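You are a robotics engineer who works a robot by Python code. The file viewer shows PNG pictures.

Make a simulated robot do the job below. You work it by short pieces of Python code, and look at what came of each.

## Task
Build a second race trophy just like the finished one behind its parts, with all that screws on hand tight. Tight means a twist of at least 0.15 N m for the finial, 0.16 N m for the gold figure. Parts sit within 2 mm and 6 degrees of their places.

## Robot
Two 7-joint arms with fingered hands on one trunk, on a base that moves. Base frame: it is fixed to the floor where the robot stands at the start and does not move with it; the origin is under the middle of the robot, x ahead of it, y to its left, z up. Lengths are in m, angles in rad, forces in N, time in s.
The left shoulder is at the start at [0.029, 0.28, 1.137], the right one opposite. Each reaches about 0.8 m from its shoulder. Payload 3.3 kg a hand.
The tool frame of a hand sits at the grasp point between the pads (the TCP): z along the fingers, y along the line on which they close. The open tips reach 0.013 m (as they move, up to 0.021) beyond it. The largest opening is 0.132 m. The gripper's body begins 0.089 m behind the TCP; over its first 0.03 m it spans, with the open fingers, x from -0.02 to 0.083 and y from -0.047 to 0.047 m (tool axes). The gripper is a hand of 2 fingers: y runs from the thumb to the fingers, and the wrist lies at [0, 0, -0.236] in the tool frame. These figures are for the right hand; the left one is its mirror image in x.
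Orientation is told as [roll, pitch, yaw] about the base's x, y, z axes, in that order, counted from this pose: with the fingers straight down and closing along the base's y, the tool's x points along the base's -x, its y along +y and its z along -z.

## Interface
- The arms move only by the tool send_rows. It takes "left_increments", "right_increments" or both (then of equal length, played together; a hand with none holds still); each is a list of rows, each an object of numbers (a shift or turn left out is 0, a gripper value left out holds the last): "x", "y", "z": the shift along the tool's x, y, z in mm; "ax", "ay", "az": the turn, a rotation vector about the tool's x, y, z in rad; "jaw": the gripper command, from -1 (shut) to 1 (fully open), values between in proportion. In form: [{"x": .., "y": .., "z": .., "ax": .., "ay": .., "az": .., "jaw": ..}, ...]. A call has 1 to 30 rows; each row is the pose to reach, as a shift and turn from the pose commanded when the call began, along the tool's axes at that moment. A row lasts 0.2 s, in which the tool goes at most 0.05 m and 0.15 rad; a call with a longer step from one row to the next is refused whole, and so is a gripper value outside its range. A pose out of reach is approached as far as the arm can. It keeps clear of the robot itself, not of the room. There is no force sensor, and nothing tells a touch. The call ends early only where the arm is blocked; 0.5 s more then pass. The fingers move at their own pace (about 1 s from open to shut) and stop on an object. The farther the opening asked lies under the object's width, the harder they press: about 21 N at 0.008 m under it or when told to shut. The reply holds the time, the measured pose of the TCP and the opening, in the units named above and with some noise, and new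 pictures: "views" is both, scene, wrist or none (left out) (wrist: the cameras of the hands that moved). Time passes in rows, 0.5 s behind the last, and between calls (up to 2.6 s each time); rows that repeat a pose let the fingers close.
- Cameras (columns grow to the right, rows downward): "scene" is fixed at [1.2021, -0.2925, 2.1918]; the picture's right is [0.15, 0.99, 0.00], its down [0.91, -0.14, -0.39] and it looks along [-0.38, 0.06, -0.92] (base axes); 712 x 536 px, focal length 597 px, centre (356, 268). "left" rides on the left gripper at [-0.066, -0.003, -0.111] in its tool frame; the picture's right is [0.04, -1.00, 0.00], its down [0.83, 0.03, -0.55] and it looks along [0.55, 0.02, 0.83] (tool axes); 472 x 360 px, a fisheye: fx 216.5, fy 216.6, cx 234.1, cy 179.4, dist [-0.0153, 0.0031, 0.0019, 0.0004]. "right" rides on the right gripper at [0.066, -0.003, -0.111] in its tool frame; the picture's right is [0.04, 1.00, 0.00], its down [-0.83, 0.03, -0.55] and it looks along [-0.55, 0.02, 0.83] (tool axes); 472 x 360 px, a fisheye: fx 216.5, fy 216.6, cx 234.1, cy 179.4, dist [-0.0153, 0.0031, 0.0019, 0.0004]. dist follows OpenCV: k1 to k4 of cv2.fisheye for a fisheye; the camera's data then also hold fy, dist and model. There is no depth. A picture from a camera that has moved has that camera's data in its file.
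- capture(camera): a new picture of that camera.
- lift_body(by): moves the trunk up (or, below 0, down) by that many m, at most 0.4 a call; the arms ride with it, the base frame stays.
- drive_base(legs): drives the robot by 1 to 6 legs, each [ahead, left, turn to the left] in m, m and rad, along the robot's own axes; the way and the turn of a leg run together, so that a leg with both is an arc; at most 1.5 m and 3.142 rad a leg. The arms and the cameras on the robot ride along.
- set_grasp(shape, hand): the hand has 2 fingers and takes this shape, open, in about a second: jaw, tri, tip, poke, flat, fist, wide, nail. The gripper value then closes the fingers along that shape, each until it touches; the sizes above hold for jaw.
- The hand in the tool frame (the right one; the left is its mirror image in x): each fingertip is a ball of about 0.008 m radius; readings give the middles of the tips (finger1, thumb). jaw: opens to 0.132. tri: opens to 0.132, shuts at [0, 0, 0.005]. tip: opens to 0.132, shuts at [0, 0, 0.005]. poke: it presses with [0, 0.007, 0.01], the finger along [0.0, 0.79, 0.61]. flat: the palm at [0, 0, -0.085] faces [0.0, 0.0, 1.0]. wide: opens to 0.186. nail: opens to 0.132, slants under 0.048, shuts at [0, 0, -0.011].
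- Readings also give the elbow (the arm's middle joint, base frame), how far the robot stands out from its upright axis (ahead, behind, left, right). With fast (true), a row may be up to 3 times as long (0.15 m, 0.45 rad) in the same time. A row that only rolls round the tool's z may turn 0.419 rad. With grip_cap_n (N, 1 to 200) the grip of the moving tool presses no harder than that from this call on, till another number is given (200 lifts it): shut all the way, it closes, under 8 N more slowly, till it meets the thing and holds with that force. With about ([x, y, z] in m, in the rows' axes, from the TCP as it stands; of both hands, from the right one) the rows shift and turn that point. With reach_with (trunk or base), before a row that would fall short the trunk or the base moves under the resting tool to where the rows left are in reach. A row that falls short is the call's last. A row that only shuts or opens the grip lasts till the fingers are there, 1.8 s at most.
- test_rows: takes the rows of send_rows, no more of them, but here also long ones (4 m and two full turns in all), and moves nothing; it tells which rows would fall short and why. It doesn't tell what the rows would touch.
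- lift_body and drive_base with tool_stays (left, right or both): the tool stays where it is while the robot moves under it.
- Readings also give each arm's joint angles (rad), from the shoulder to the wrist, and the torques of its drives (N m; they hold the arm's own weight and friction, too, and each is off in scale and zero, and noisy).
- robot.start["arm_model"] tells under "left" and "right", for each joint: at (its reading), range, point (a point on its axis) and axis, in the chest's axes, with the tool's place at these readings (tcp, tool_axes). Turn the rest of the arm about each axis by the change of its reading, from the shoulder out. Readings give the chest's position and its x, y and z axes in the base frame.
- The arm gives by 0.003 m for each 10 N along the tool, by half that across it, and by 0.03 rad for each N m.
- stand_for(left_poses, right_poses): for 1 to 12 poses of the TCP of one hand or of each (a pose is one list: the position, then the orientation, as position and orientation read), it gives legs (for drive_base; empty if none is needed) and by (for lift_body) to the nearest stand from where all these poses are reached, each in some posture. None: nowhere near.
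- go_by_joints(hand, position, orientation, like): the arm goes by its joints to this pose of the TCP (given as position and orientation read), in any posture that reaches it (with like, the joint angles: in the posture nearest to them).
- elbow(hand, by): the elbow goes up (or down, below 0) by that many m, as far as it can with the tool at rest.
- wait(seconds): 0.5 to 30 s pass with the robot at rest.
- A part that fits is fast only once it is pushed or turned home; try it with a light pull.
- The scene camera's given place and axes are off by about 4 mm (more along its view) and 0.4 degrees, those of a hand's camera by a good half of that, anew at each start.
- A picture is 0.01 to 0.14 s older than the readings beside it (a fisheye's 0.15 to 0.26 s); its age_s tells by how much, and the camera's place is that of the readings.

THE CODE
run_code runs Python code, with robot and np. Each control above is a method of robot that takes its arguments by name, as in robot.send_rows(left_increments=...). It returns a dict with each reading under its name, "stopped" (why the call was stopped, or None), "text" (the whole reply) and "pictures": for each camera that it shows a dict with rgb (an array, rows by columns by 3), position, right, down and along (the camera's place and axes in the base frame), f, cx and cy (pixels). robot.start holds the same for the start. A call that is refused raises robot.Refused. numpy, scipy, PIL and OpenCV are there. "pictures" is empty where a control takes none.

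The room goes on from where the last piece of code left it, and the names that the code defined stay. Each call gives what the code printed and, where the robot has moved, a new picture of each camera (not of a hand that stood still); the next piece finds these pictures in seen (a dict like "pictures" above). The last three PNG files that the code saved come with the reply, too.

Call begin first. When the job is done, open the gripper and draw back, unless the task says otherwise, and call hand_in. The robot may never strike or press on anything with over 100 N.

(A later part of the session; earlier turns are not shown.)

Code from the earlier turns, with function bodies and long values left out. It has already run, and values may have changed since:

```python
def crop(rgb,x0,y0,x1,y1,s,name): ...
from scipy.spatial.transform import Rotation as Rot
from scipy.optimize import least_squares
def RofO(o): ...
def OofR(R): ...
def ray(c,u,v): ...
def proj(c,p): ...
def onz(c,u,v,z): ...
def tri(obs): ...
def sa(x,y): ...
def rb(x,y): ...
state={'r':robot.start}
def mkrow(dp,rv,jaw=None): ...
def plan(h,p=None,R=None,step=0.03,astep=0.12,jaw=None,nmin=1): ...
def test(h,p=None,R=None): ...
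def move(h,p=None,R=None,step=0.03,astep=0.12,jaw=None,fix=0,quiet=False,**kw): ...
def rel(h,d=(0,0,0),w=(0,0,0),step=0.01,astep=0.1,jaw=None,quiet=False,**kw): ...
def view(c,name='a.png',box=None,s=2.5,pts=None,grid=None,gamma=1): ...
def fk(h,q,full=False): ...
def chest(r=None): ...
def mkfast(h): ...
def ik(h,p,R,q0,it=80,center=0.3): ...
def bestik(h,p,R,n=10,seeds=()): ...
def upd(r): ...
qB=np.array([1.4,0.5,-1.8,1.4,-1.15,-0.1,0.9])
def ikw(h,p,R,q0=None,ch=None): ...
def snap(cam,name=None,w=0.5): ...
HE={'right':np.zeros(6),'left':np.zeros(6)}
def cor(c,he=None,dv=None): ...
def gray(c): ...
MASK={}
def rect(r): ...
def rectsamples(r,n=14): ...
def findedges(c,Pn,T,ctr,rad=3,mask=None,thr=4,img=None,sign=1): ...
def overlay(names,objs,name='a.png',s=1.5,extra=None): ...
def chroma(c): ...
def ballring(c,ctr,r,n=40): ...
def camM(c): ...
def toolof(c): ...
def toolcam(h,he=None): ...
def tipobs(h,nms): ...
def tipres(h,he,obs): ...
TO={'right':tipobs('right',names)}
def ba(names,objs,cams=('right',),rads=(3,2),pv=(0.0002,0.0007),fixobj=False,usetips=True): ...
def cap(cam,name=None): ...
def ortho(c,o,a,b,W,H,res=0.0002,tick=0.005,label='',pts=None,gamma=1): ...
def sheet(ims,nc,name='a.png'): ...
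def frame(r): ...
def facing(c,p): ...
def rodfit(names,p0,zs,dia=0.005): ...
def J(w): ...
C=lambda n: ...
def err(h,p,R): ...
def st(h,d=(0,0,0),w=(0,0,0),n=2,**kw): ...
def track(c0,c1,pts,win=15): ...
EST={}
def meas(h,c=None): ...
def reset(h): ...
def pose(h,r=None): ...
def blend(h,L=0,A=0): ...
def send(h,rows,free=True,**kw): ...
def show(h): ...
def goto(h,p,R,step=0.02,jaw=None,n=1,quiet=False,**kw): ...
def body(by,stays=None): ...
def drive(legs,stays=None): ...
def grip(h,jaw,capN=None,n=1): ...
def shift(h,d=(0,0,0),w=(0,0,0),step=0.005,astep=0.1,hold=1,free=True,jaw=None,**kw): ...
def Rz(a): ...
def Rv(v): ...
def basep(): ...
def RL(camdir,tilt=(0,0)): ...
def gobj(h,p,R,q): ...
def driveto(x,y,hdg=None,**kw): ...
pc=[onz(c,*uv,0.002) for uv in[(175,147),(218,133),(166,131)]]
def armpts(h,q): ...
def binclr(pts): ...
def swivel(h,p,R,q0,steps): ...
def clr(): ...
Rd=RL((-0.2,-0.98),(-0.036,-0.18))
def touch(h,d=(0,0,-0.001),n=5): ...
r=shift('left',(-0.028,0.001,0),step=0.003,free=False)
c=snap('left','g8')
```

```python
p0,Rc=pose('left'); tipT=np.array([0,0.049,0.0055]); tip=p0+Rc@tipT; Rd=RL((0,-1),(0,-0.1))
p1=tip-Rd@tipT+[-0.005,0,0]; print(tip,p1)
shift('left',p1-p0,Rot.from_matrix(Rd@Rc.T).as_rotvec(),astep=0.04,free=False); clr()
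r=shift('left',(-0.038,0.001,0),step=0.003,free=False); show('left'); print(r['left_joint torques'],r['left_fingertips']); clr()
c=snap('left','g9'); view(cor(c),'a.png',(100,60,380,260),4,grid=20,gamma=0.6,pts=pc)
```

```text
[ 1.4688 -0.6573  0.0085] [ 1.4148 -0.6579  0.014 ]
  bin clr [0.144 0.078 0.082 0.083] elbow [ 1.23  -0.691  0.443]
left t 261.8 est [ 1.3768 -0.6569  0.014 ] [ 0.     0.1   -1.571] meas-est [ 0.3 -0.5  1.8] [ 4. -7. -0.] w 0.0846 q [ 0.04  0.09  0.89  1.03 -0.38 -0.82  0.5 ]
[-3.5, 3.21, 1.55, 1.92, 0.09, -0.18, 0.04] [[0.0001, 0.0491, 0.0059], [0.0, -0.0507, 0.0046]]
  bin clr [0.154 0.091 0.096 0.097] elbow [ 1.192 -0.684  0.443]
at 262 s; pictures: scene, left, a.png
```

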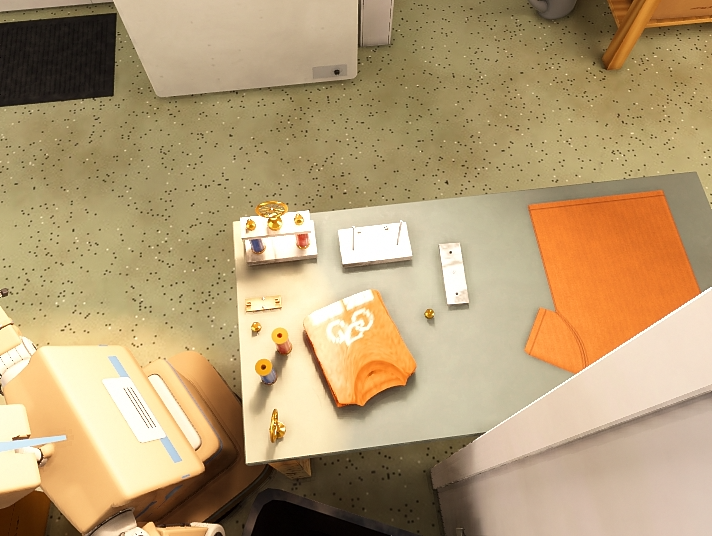

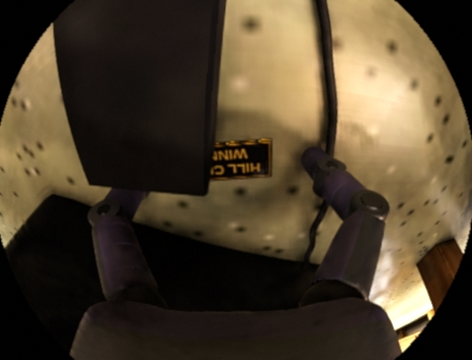

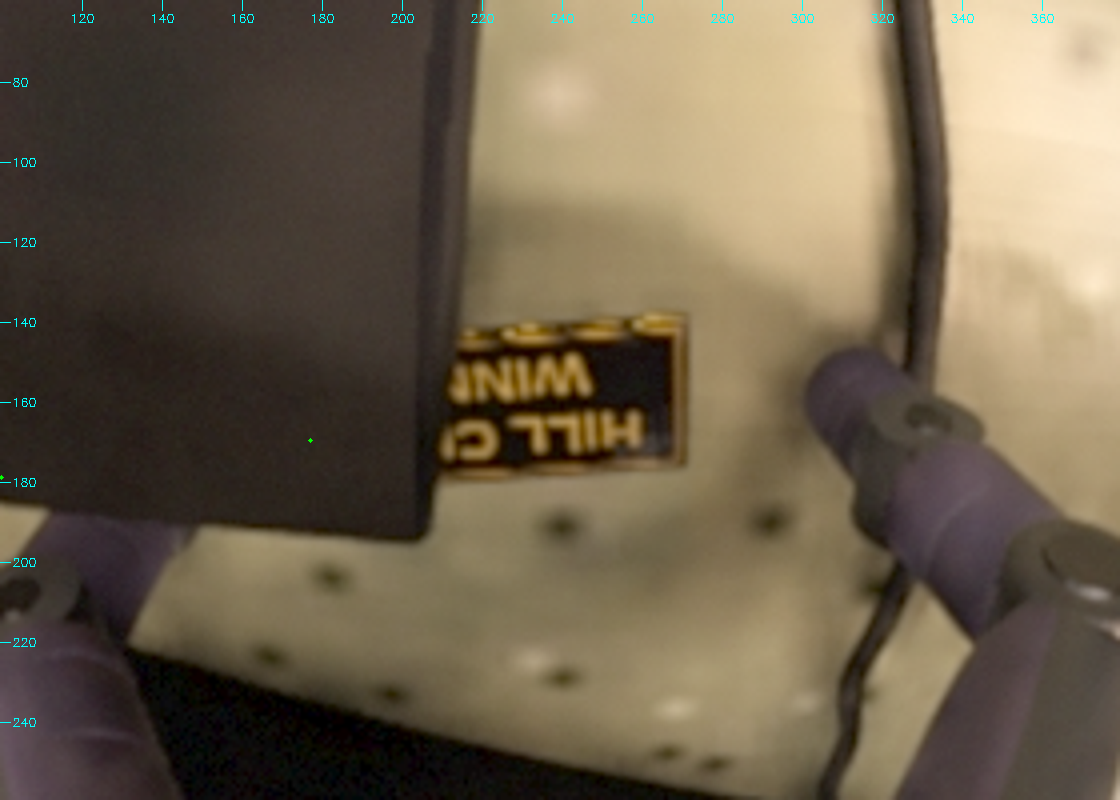

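```python
p0,Rc=pose('left'); tip=p0+Rc@tipT; Rn=Rv([0,0.10,0])@Rc; p1=tip-Rn@tipT; print(p1-p0,(Rn@np.array([0,-0.05,0.005])+p1))
shift('left',p1-p0+[0,0,0.0003],[0,0.10,0],astep=0.03,free=False); clr()
r=shift('left',(-0.029,0.0,0),step=0.003,free=False); show('left'); print(r['left_joint torques'],r['left_fingertips']); clr()
shift('left',(0.003,0,0.004),free=False); shift('left',(-0.005,0,0.03),step=0.008); reset('left')
goto('left',[1.335,-0.658,0.085],RL((0,-1),(-0.03,-0.03))); clr()
c=snap('left','g10'); view(cor(c),'a.png',(100,20,380,220),4,grid=20,gamma=0.6)
```

```text
[0.0008 0.     0.0049] [ 1.3273 -0.6564  0.0189]
  bin clr [0.146 0.075 0.083 0.087] elbow [ 1.217 -0.687  0.443]
left t 265.9 est [ 1.3485 -0.6569  0.0192] [-0.1    0.099 -1.581] meas-est [-0.3  0.3  1.5] [-0. -4.  0.] w 0.0841 q [ 0.03  0.07  0.93  1.06 -0.48 -0.93  0.53]
[-3.18, 3.84, 1.81, 1.99, -0.1, -0.33, 0.06] [[0.0001, 0.0484, 0.0046], [0.0, -0.0507, 0.0046]]
  bin clr [0.155 0.087 0.096 0.099] elbow [ 1.186 -0.683  0.444]
left t 269.5 est [ 1.3351 -0.6582  0.0853] [ 0.029  0.031 -1.571] meas-est [ 0.2 -0.4  0.5] [ 1.  2. -1.] w 0.0846 q [-0.14 -0.11  1.05  1.52 -0.75 -0.95  0.72]
  bin clr [0.165 0.073 0.093 0.097] elbow [ 1.116 -0.665  0.464]
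at 270 s; pictures: scene, left, a.png
```

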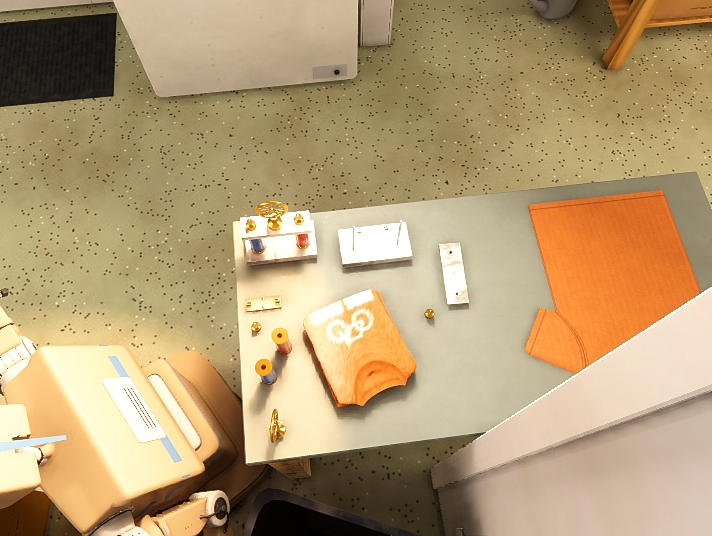

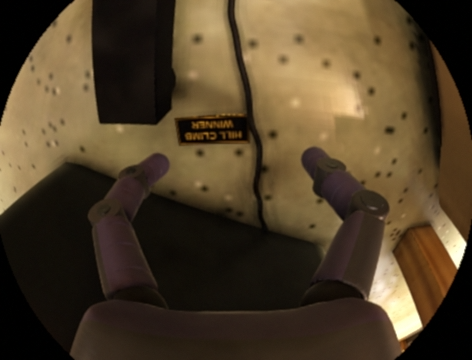

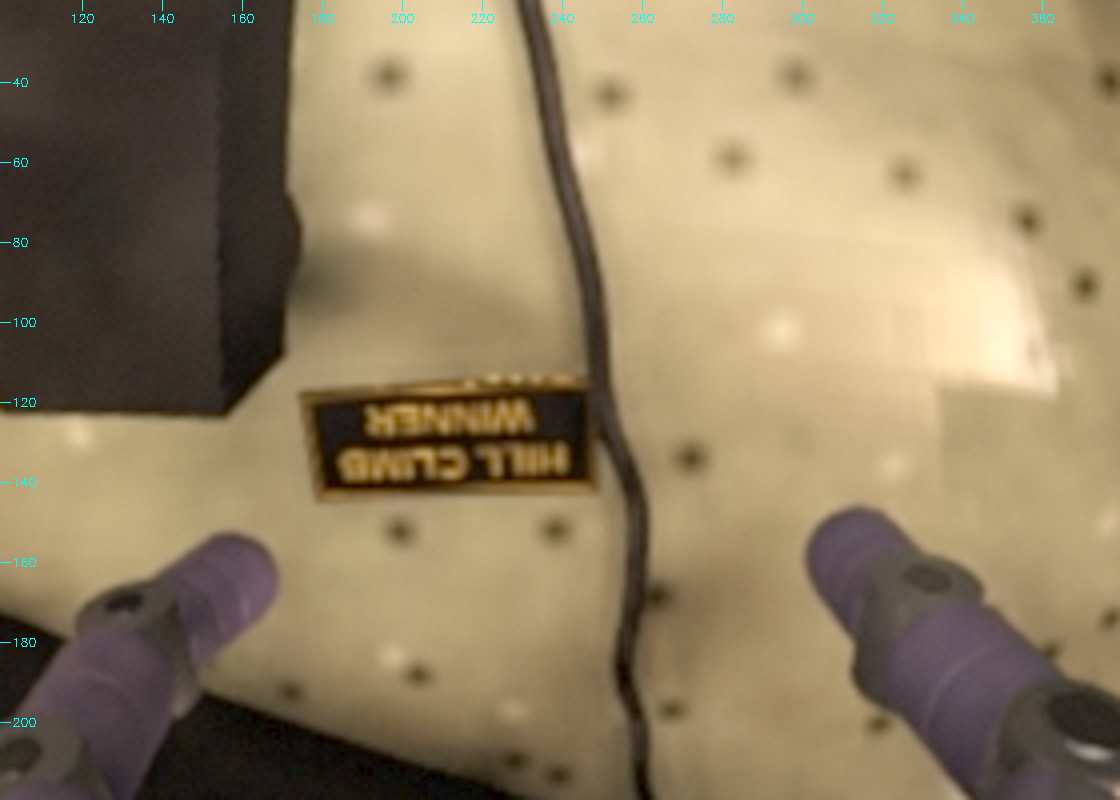

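```python
c=C('g10'); pc=np.array([onz(c,*uv,0.002) for uv in[(174.6,117.5),(179,144.6),(248.6,142.2),(246.8,113.2)]]); print(pc,pc.mean(0))
r=upd(robot.set_grasp(shape='nail',hand='left')); grip('left',J(0.04),5,n=6); reset('left')
ax=(pc[0]+pc[1]-pc[2]-pc[3]); ax/=np.linalg.norm(ax); print(ax)
Rn=RL(-ax[:2]); print(test('left',[1.345,-0.664,0.075],Rn))
goto('left',[1.345,-0.664,0.075],Rn); clr()
c=snap('left','g11'); view(cor(c),'a.png',(100,20,380,220),4,grid=20,gamma=0.6,pts=pc)
```

```text
[[ 1.394  -0.6656  0.002 ]
 [ 1.3942 -0.6362  0.002 ]
 [ 1.324  -0.6359  0.002 ]
 [ 1.3252 -0.666   0.002 ]] [ 1.3594 -0.6509  0.002 ]
width 0.0399 [[0.0002, 0.0276, -0.011], [-0.0003, -0.0278, -0.0114]]
[ 1.      0.0012 -0.    ]
every row is in reach
left fingertips at the last pose, as now bent (base frame): [[1.344, -0.691, 0.084], [1.344, -0.635, 0.085]]
left t 278.2 est [ 1.3448 -0.6644  0.0745] [-0.001  0.    -3.139] meas-est [-0.2 -0.4 -0.5] [ 1. -0.  3.] w 0.0399 q [-0.35  0.3   0.5   1.43 -0.71 -0.64 -0.22]
  bin clr [0.056 0.046 0.086 0.092] elbow [ 1.196 -0.586  0.505]
at 279 s; pictures: scene, left, a.png
```

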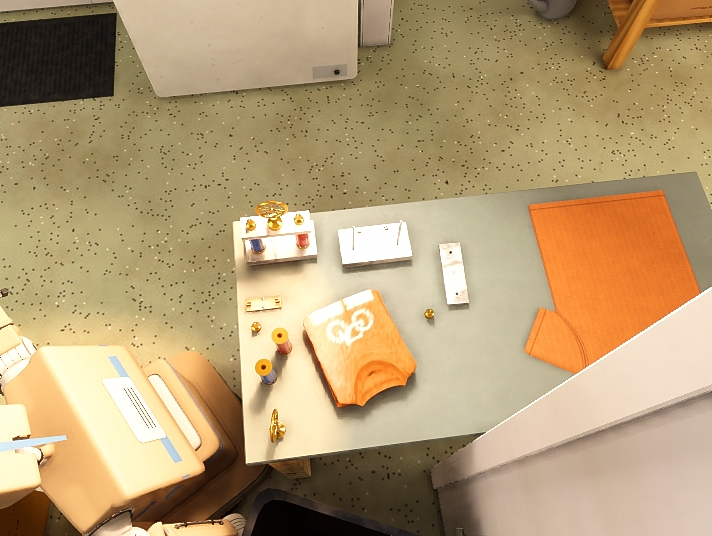

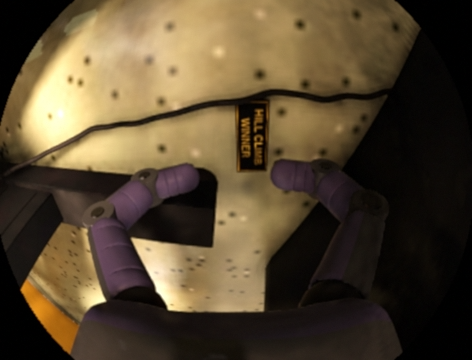

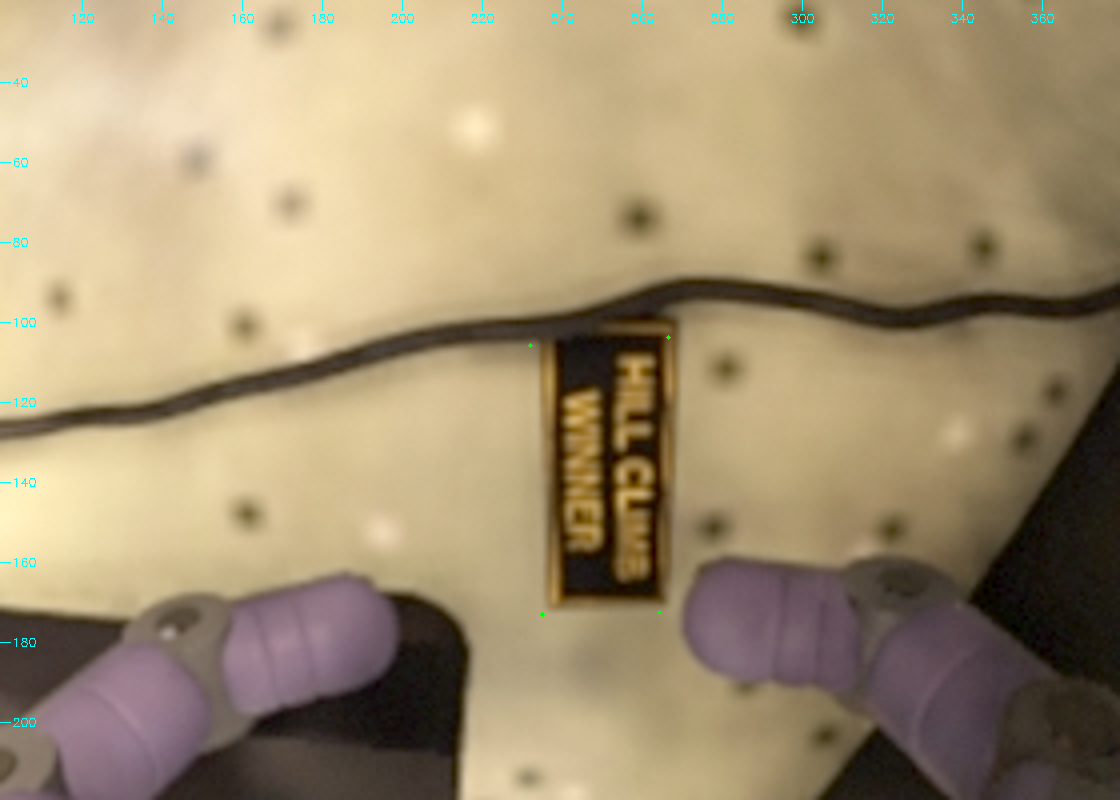

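```python
r=upd(robot.elbow(hand='left',by=-0.07)); reset('left'); show('left'); clr()
c=C('g11'); pc2=np.array([onz(c,*uv,0.002) for uv in[(236.8,171),(265.6,170),(268.6,99.6),(234.6,101)]]); print(pc2,pc2.mean(0))
print('bin',[onz(c,*uv,0) for uv in[(267,266),(300,214),(345,168),(383,100)]])
pm=(pc.mean(0)+pc2.mean(0))/2
goto('left',[pm[0],pm[1],0.03],Rn,step=0.01); clr()
c=snap('left','g12'); tc=toolcam('left'); view(cor(c),'a.png',(140,70,340,250),5,grid=20,gamma=0.6,pts=list(pc2)+[np.r_[c['tp'][:2],0.002]])
```

```text
left t 280.1 est [ 1.3451 -0.6628  0.075 ] [ 0.005  0.005 -3.136] meas-est [0. 0. 0.] [0. 0. 0.] w 0.0399 q [-0.01 -0.12  1.22  1.42 -0.77 -1.   -1.02]
  bin clr [0.185 0.073 0.085 0.091] elbow [ 1.131 -0.692  0.448]
[[ 1.3915 -0.6638  0.002 ]
 [ 1.3913 -0.6349  0.002 ]
 [ 1.32   -0.6343  0.002 ]
 [ 1.3209 -0.6636  0.002 ]] [ 1.3559 -0.6492  0.002 ]
bin [array([ 1.5652, -0.6218,  0.    ]), array([ 1.4561, -0.5887,  0.    ]), array([ 1.3922, -0.5444,  0.    ]), array([ 1.3118, -0.5129,  0.    ])]
left t 281.9 est [ 1.3576 -0.65    0.0299] [-0.    -0.001  3.141] meas-est [-0.1  0.  -0.2] [ 1.  2. -3.] w 0.0399 q [ 0.02  0.02  1.11  1.1  -0.59 -0.84 -1.13]
  bin clr [0.16  0.066 0.073 0.079] elbow [ 1.17  -0.681  0.445]
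at 282 s; pictures: scene, left, a.png
```

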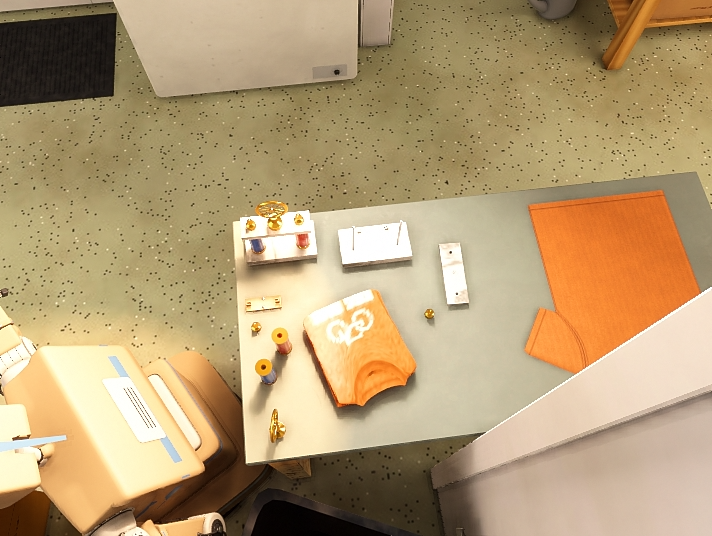

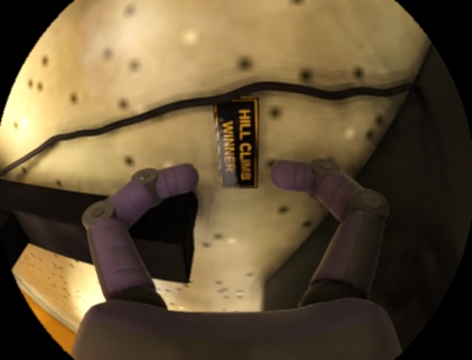

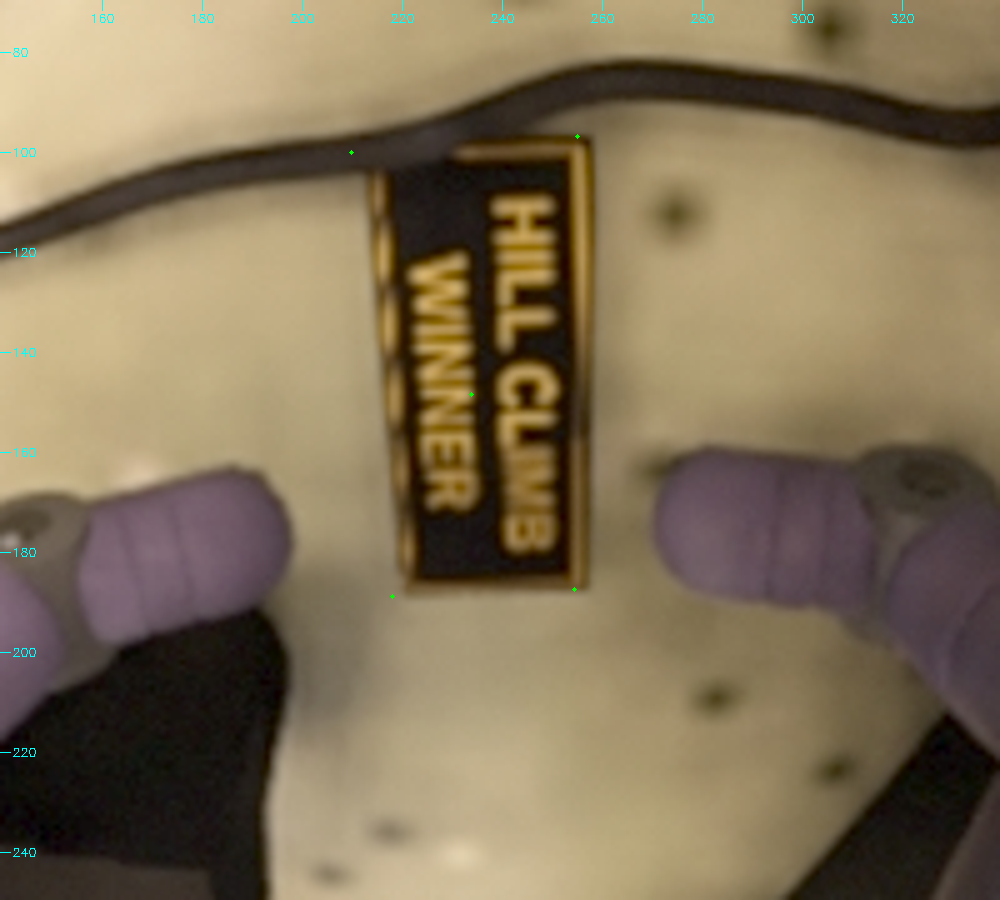

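```python
MASK['openL']=MASK['open'][:,::-1].copy(); MASK['openL']=np.roll(MASK['openL'],-3,1)
TO['left']=tipobs('left',['f3','f5'])
r=least_squares(lambda he:np.r_[tipres('left',he,TO['left'])/0.0005,he/np.r_[[.0015]*3,[.004]*3]],np.zeros(6),x_scale=1e-3,loss='soft_l1'); HE['left']=r.x; print(r.x*1e3,np.round(tipres('left',r.x,TO['left'])*1e3,1))
c=C('g12'); pc3=np.array([onz(c,*uv,0.002) for uv in[(220.2,188),(257.2,187),(258,96.8),(212.5,98)]]); print(pc3,pc3.mean(0)-c['tp'])
pm=pc3.mean(0)
goto('left',[pm[0],pm[1],0.004],Rn,step=0.005); clr()
touch('left',n=5)
c=snap('left','g13'); view(cor(c),'a.png',(140,70,340,250),5,grid=20,gamma=0.6,pts=list(pc3)+[np.r_[c['tp'][:2],0.002]])
```

```text
[-0.4144  1.5549 -0.1207 -1.0574 -0.0928 -0.9592] [ 0.1  0.2  0.7  0.2 -0.1 -0.2 -0.2 -4.5 -0.  -0.1 -0.   0.2  0.2  0.1  0.1  0.1  0.  -0.   0.   0.  -3.1 -0.5 -0.4 -0.4 -0.3 -0.3 -0.1  0.1  0.2  0.2  0.3
  0.3  0.4  0.3  0.3  0.3  0.2 -3.7 -3.5 -3.4]
[[ 1.3928 -0.6626  0.002 ]
 [ 1.3932 -0.6331  0.002 ]
 [ 1.3217 -0.6328  0.002 ]
 [ 1.3212 -0.6623  0.002 ]] [ 0.0004  0.002  -0.0284]
left t 284.5 est [ 1.3572 -0.6475  0.0039] [ 0.   -0.   -3.14] meas-est [ 0.1  0.6 -0.3] [-1.  1.  3.] w 0.0399 q [ 0.06  0.09  1.07  0.89 -0.5  -0.72 -1.19]
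  bin clr [0.153 0.07  0.073 0.08 ] elbow [ 1.194 -0.684  0.443]
[ 1.3572 -0.6475  0.0029] [ 1.2 -0.6 -0.4] [[0.0002, 0.0276, -0.011], [-0.0003, -0.0278, -0.0114]] [-3.03, 4.85, 1.75, 2.29, 0.01, -0.04, 0.03]
[ 1.3572 -0.6475  0.0019] [-0.1  0.1 -0.1] [[0.0002, 0.0276, -0.011], [-0.0003, -0.0278, -0.0114]] [-3.01, 4.97, 1.52, 2.26, 0.11, -0.02, 0.06]
[ 1.3572 -0.6475  0.0009] [ 0.   0.1 -0.5] [[0.0002, 0.0276, -0.011], [-0.0003, -0.0278, -0.0114]] [-3.26, 4.82, 1.65, 2.38, 0.09, 0.01, 0.04]
[ 1.3572 -0.6475 -0.0001] [0.8 0.1 0.2] [[0.0002, 0.0276, -0.011], [-0.0003, -0.0278, -0.0114]] [-3.03, 4.91, 1.99, 2.13, -0.05, 0.0, 0.03]
[ 1.3572 -0.6475 -0.0011] [ 0.7  0.2 -0. ] [[0.0002, 0.0276, -0.011], [-0.0003, -0.0278, -0.0114]] [-3.22, 4.85, 1.65, 2.3, 0.08, -0.04, 0.05]
at 288 s; pictures: scene, left, a.png
```

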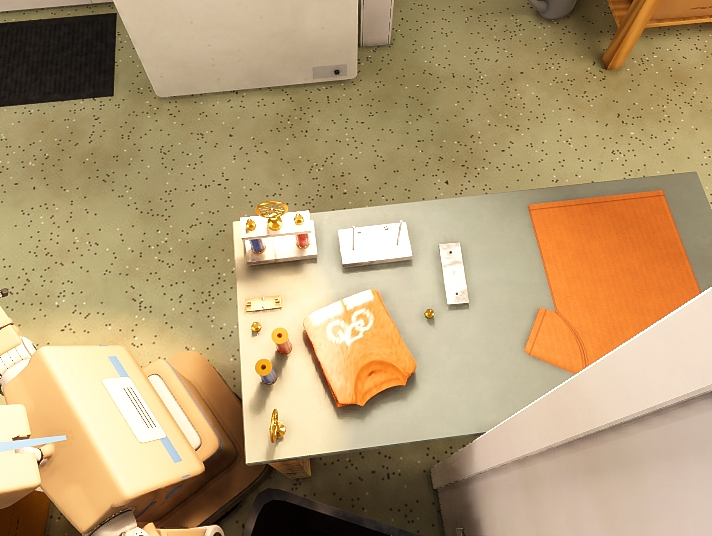

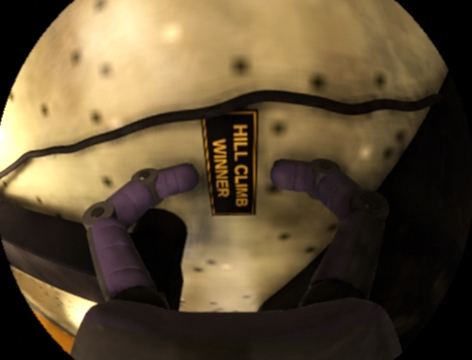

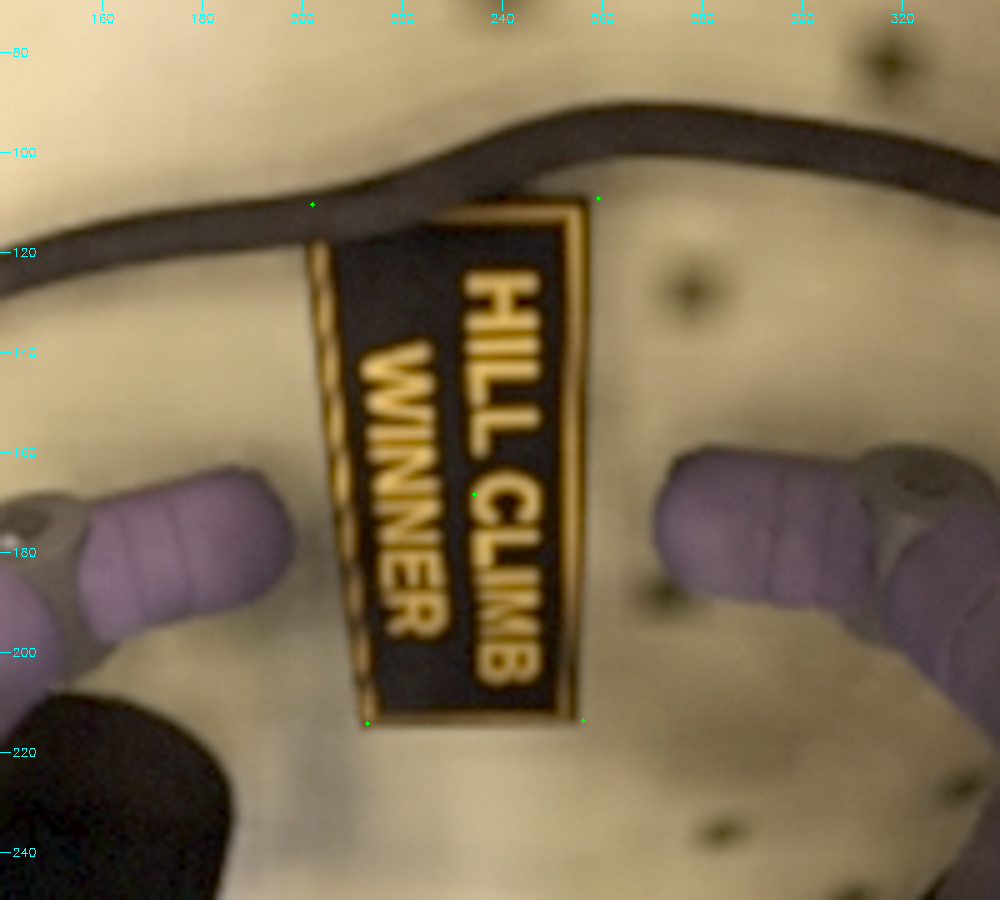

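```python
shift('left',(0,-0.001,0),free=False)
touch('left',n=3)
```

```text
[ 1.3572 -0.6485 -0.0021] [ 0.1 -0.4  0.5] [[0.0002, 0.0276, -0.011], [-0.0003, -0.0278, -0.0114]] [-3.4, 4.72, 1.71, 2.36, 0.02, -0.04, 0.06]
[ 1.3572 -0.6485 -0.0031] [ 0.1 -0.   1.1] [[-0.0007, 0.0277, -0.0103], [-0.0003, -0.0278, -0.0114]] [-3.29, 4.77, 1.73, 2.25, 0.13, -0.05, 0.05]
[ 1.3572 -0.6485 -0.0041] [0.  0.6 1.2] [[-0.0002, 0.0283, -0.0118], [-0.0003, -0.0278, -0.0114]] [-3.86, 4.78, 1.78, 2.11, 0.36, -0.04, 0.09]
at 291 s; pictures: scene
```

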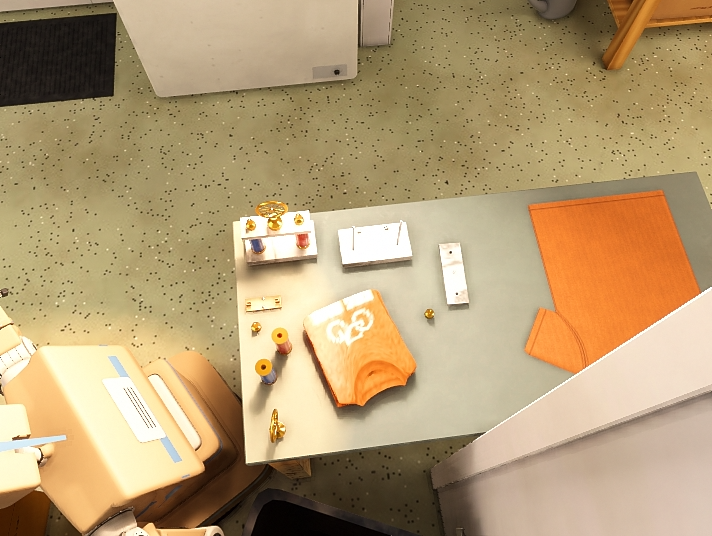

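```python
touch('left',n=1)
grip('left',-1,5,n=1); r=upd(robot.wait(seconds=1)); print(r['left_gripper_width'],r['left_fingertips'])
c=cap('left','g14'); a=view(c,None,(150,80,320,240),4,grid=20,gamma=0.6)
shift('left',(0,0,0.016),step=0.004,free=False); print(state['r']['left_gripper_width'],state['r']['left_fingertips'])
c=snap('left','g15'); b=view(c,None,(150,80,320,240),4,grid=20,gamma=0.6); sheet([a,b],2)
```

```text
[ 1.3572 -0.6485 -0.0051] [0.  0.6 2.3] [[-0.0002, 0.0283, -0.0118], [0.0001, -0.0278, -0.0107]] [-3.54, 3.83, 1.57, 1.84, 0.51, 0.09, 0.1]
width 0.0339 [[-0.0004, 0.0238, -0.0116], [-0.0001, -0.0232, -0.0119]]
0.0249 [[0.0, 0.0188, -0.0111], [-0.0001, -0.0232, -0.0119]]
0.0228 [[0.0, 0.0188, -0.0111], [-0.0006, -0.0223, -0.0113]]
at 295 s; pictures: scene, left, a.png
```

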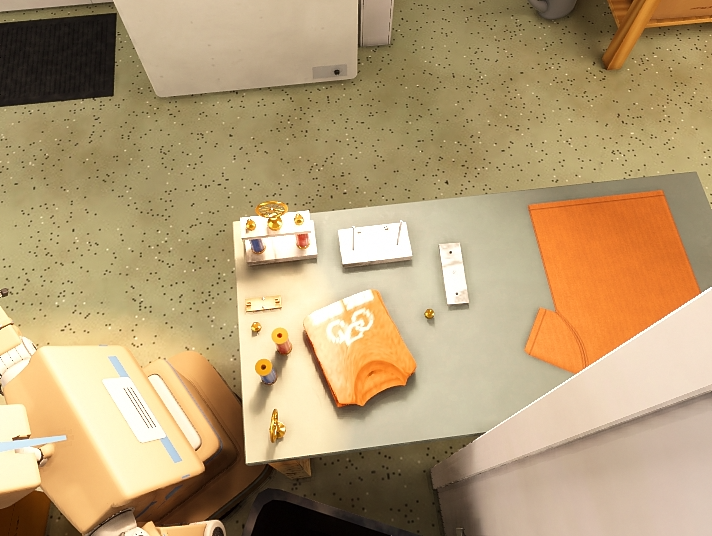

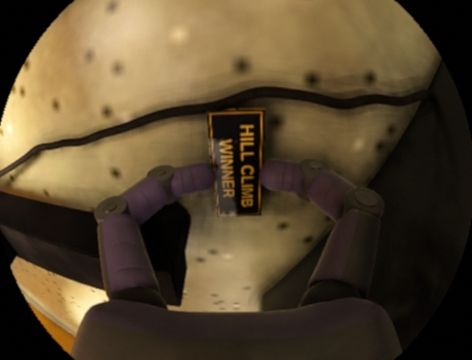

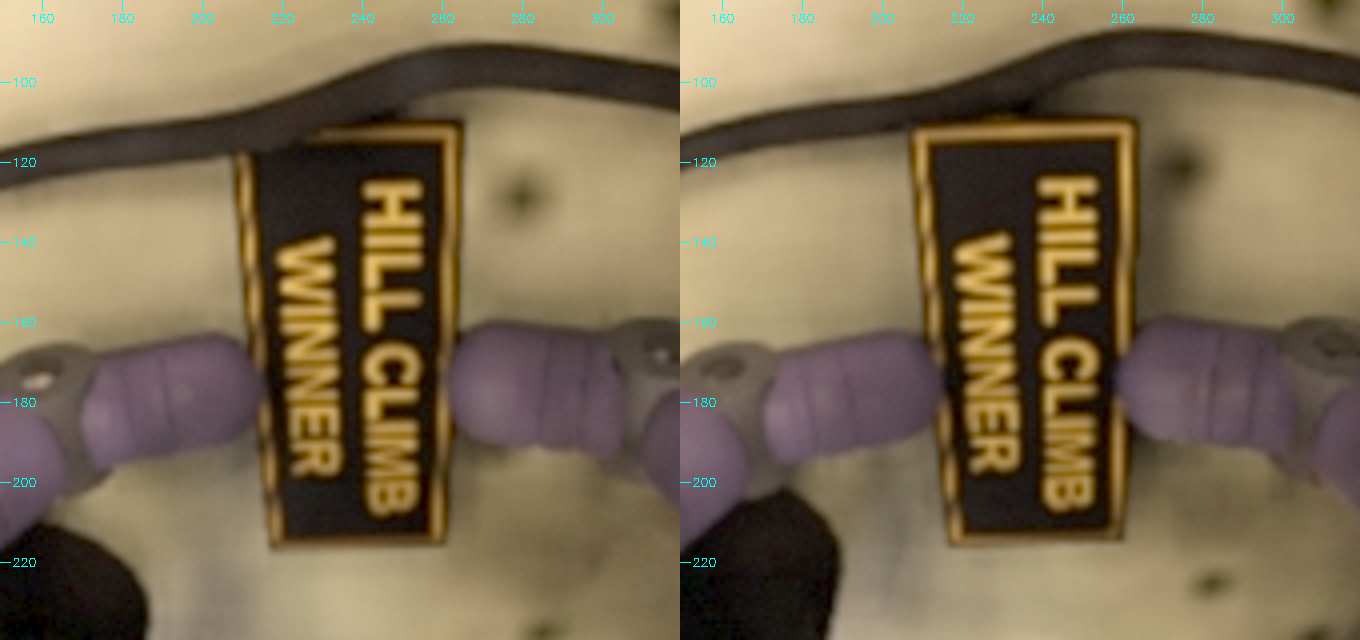

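```python
def chk(h,name=None,box=(150,80,320,240),s=2.6,gamma=0.7):
    c=cap(h,name); r=state['r']; print('  t',r['time_s'],'w',r[h+'_gripper_width'],r[h+'_fingertips']); return view(c,None,box,s,grid=20,gamma=gamma)
ims=[]
shift('left',(0,0,0.014),step=0.004,free=False); reset('left'); ims.append(chk('left'))
shift('left',(-0.06,-0.01,0),step=0.006); ims.append(chk('left')); clr()
upd(robot.wait(seconds=5)); ims.append(chk('left'))
sheet(ims,3)
```

```text
t 296.1 w 0.0228 [[0.0, 0.0188, -0.0111], [-0.0006, -0.0223, -0.0113]]
  t 299.0 w 0.0228 [[0.0, 0.0188, -0.0111], [-0.0006, -0.0223, -0.0113]]
  bin clr [0.147 0.087 0.104 0.111] elbow [ 1.134 -0.654  0.465]
  t 304.0 w 0.0228 [[0.0, 0.0188, -0.0111], [-0.0006, -0.0223, -0.0113]]
at 304 s; pictures: scene, left, a.png
```

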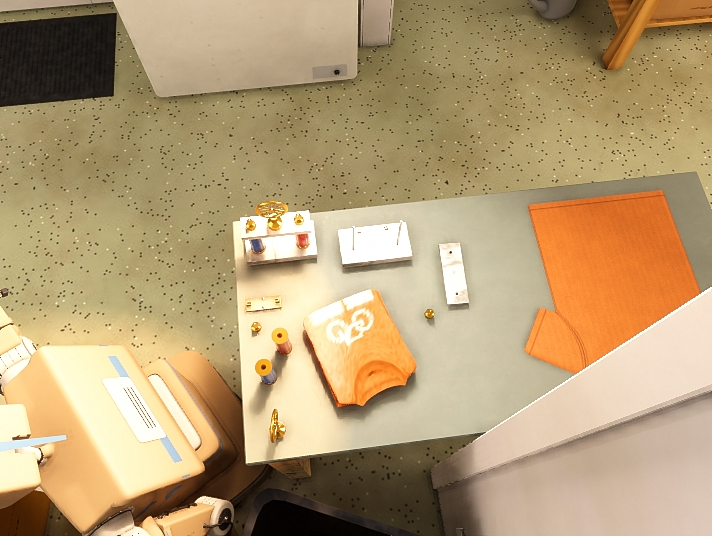

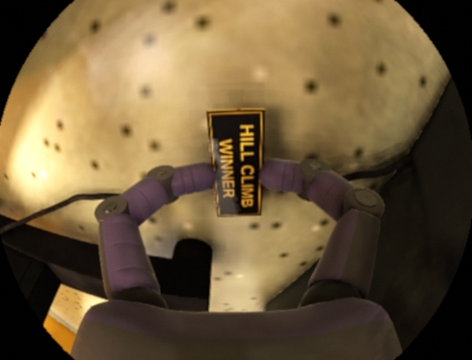

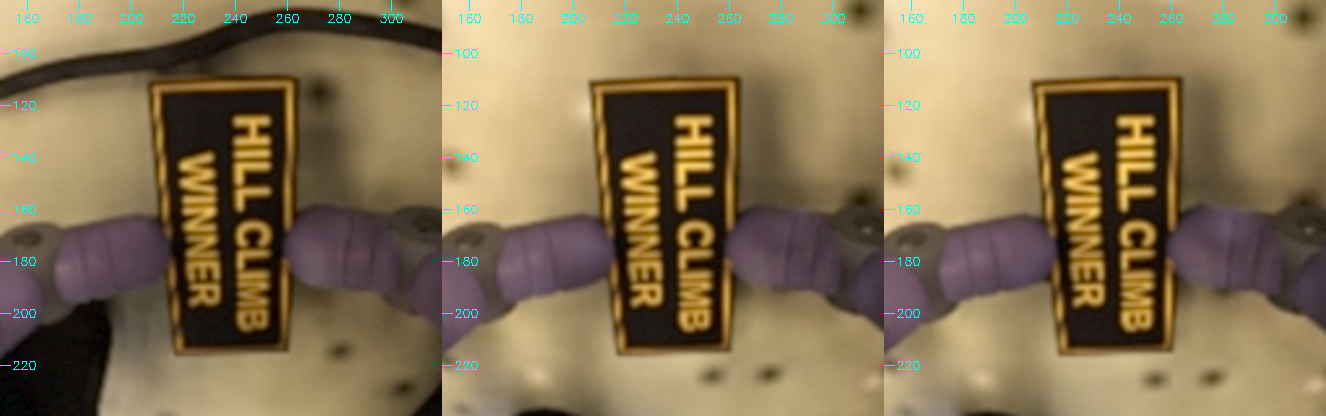

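```python
ims=[]
driveto(0.75,-0.87); ims.append(chk('left'))
driveto(0.14,-1.08); ims.append(chk('left'))
show('left')
body(0.15); ims.append(chk('left')); show('left'); show('right')
sheet(ims,3)
```

```text
base [0.7486, -0.8726, -1.051] chest [0.7934, -0.9498, 0.7241]
  t 306.2 w 0.0228 [[0.0, 0.0188, -0.0111], [-0.0006, -0.0223, -0.0113]]
base [0.1339, -1.08, -1.052] chest [0.1758, -1.1595, 0.7242]
  t 310.4 w 0.022 [[-0.0003, 0.0183, -0.0099], [0.0005, -0.0224, -0.0112]]
left t 310.4 est [ 0.5294 -0.9     0.0243] [ 0.001 -0.001 -3.129] meas-est [0. 0. 0.] [0. 0. 0.] w 0.022 q [-0.16 -0.03  0.83  1.21 -0.54 -0.68 -0.89]
chest [0.1578, -1.1258, 0.8728]
  t 312.7 w 0.022 [[-0.0003, 0.0183, -0.0099], [-0.0001, -0.0226, -0.0116]]
left t 312.7 est [ 0.5297 -0.9004  0.1736] [ 0.004  0.    -3.127] meas-est [0. 0. 0.] [0. 0. 0.] w 0.022 q [-0.42  0.23  0.37  1.22 -0.48 -0.58 -0.4 ]
right t 312.7 est [-0.3412 -1.5845  0.4691] [-0.142  0.002 -1.05 ] meas-est [0. 0. 0.] [0. 0. 0.] w 0.131 q [ 0.31  1.85 -1.    1.7  -0.63  0.03  0.06]
at 313 s; pictures: scene, right, left, a.png
```

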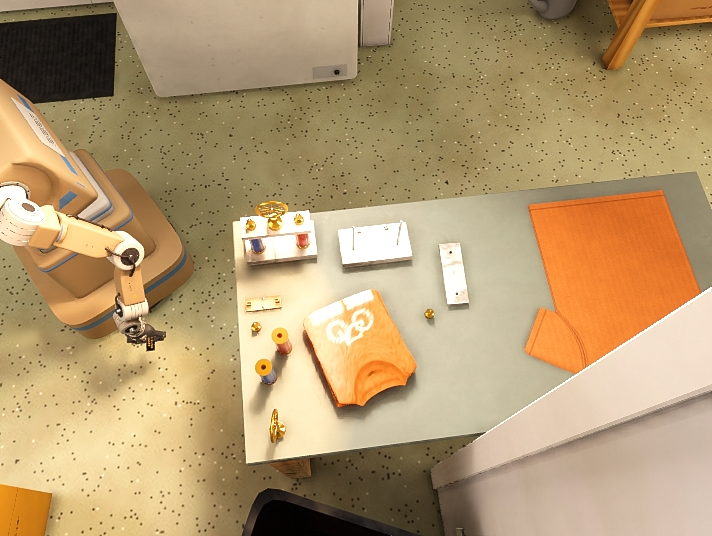

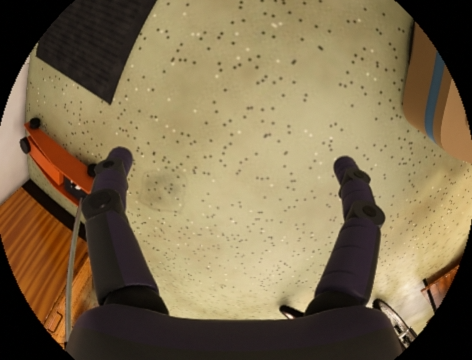

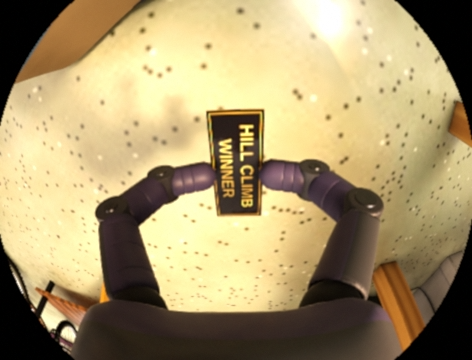

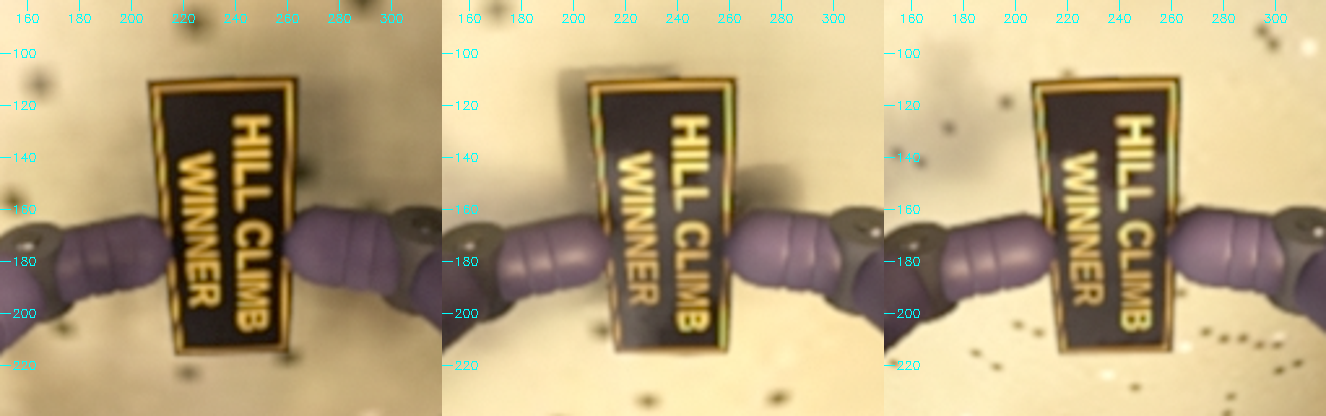

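```python
ims=[]
body(0.29); ims.append(chk('left')); body(0.28); ims.append(chk('left')); show('left'); show('right')
bp,hd=basep(); Hd=Rz(hd); pl,Rl=pose('left'); print(Hd.T@(pl-bp),OofR(Hd.T@Rl),Hd.T@(pose('right')[0]-bp))
for t,o in(([0.33,0.36,0.95],[0,0,np.pi]),([0.36,0.33,0.97],[0,0,-2.6]),([0.36,0.33,0.97],[0,0,-2.08])):
    print(test('left',bp+Hd@np.array(t),Hd@RofO(o))); print(ikw('left',bp+Hd@np.array(t),Hd@RofO(o)))
sheet(ims,2)
```

```text
chest [0.1369, -1.0889, 1.1624]
  t 316.8 w 0.022 [[-0.0003, 0.0183, -0.0099], [-0.0001, -0.0226, -0.0116]]
chest [0.1325, -1.0818, 1.4453]
  t 320.8 w 0.0222 [[0.0003, 0.0168, -0.0103], [-0.0003, -0.023, -0.0104]]
left t 320.8 est [ 0.5301 -0.9014  0.7423] [ 0.005  0.    -3.127] meas-est [0. 0. 0.] [0. 0. 0.] w 0.0222 q [-0.54  0.5  -0.07  1.18 -0.44 -0.51  0.06]
right t 320.8 est [-0.3417 -1.5854  1.0379] [-0.146 -0.004 -1.051] meas-est [0. 0. 0.] [0. 0. 0.] w 0.131 q [ 0.11  1.67 -0.75  1.54 -0.92 -0.03 -0.03]
[0.0421 0.4321 0.7423] [ 0.0051  0.0003 -2.0769] [ 0.2017 -0.6644  1.0379]
every row is in reach
left fingertips at the last pose, as now bent (base frame): [[0.595, -1.195, 0.961], [0.63, -1.176, 0.961]]
(array([ 1.1077,  0.8653, -1.6894,  1.5792, -1.0931, -0.2973,  0.6576]), np.float64(2.7111739903074384e-16), np.float64(0.3729765181205029), array([ 0.6549, -1.0157,  1.3492]))
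every row is in reach
left fingertips at the last pose, as now bent (base frame): [[0.591, -1.243, 0.98], [0.61, -1.208, 0.981]]
(array([ 1.2324,  0.7472, -1.7686,  1.5267, -1.1305, -0.2267,  1.2936]), np.float64(3.301877282308262e-16), np.float64(0.33557066580173367), array([ 0.6478, -1.0554,  1.3637]))
every row is in reach
left fingertips at the last pose, as now bent (base frame): [[0.599, -1.245, 0.98], [0.599, -1.205, 0.981]]
(array([ 0.1885, -0.0169,  0.2441,  1.6458, -0.2437, -1.8341, -0.5122]), np.float64(1.7447302595075028e-16), np.float64(0.17302574022435468), array([ 0.4277, -1.0257,  1.1651]))
at 321 s; pictures: scene, right, left, a.png
```

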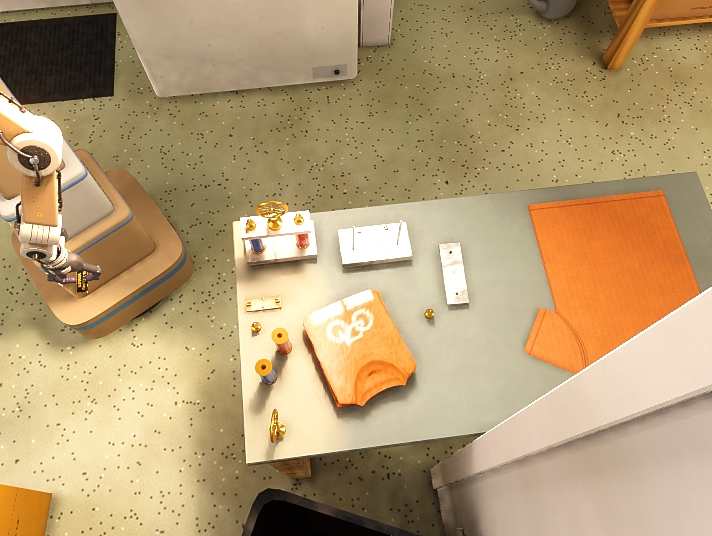

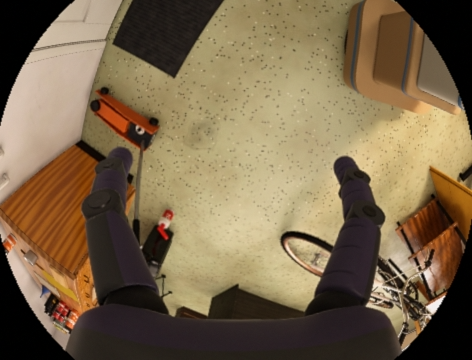

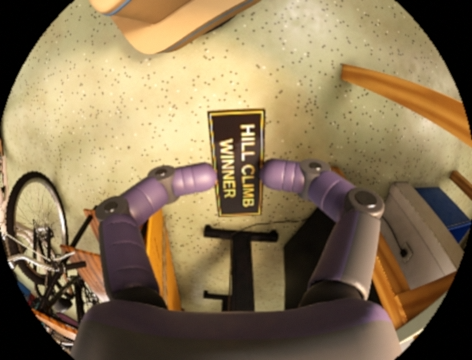

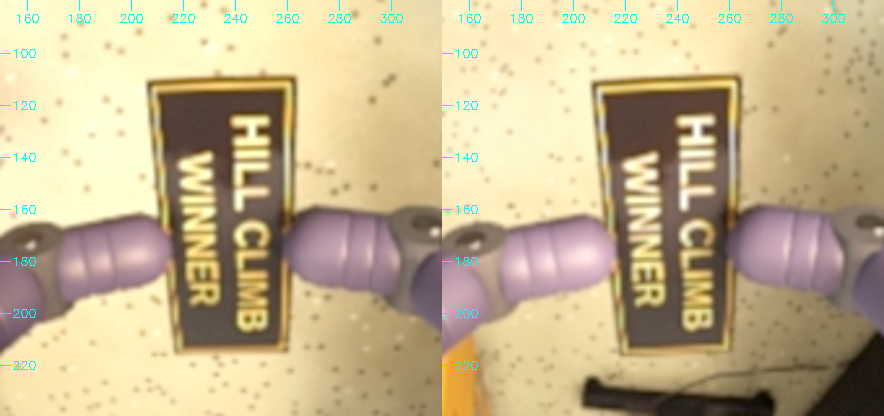

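```python
ims=[]
move('left',bp+Hd@np.array([0.36,0.33,0.97]),Hd@RofO([0,0,-2.6]),step=0.012,astep=0.04); ims.append(chk('left'))
pR=bp+Hd@np.array([0.30,-0.30,1.13]); RR=Hd@RofO([0,0,0]); q,e,m,el=ikw('right',pR,RR,qB); print(q,e,m)
gobj('right',pR,RR,q); ims.append(chk('left'))
driveto(0.0,-0.9,0.0); ims.append(chk('left'))
sheet(ims,3)
```

```text
left t 328.5 est [ 0.6    -1.2285  0.9694] [-0.001 -0.001  2.633] meas-est [ 0.3 -0.5 -0.6] [ 3.  1. -1.] w 0.0223 q [ 0.84  0.73 -1.07  1.45 -1.47 -0.51  1.1 ]
  t 328.5 w 0.0223 [[0.0004, 0.0181, -0.0105], [0.0001, -0.0225, -0.0113]]
[ 1.8883  0.8228 -2.0589  2.2396 -1.2415  0.0155  1.3688] 5.283629965356296e-16 0.2245619731481605
right t 332.2 est [ 0.0232 -1.489   1.13  ] [ 0.001  0.002 -1.05 ] meas-est [0. 0. 0.] [0. 0. 0.] w 0.131 q [ 1.82  0.84 -1.97  2.25 -1.3  -0.    1.37]
  t 332.2 w 0.0223 [[0.0004, 0.0181, -0.0105], [0.0001, -0.0225, -0.0113]]
base [0.0059, -0.9002, 0.007] chest [0.0028, -0.8992, 1.448]
  t 337.0 w 0.0223 [[0.0004, 0.0181, -0.0105], [0.0001, -0.0225, -0.0113]]
at 337 s; pictures: scene, right, left, a.png
```

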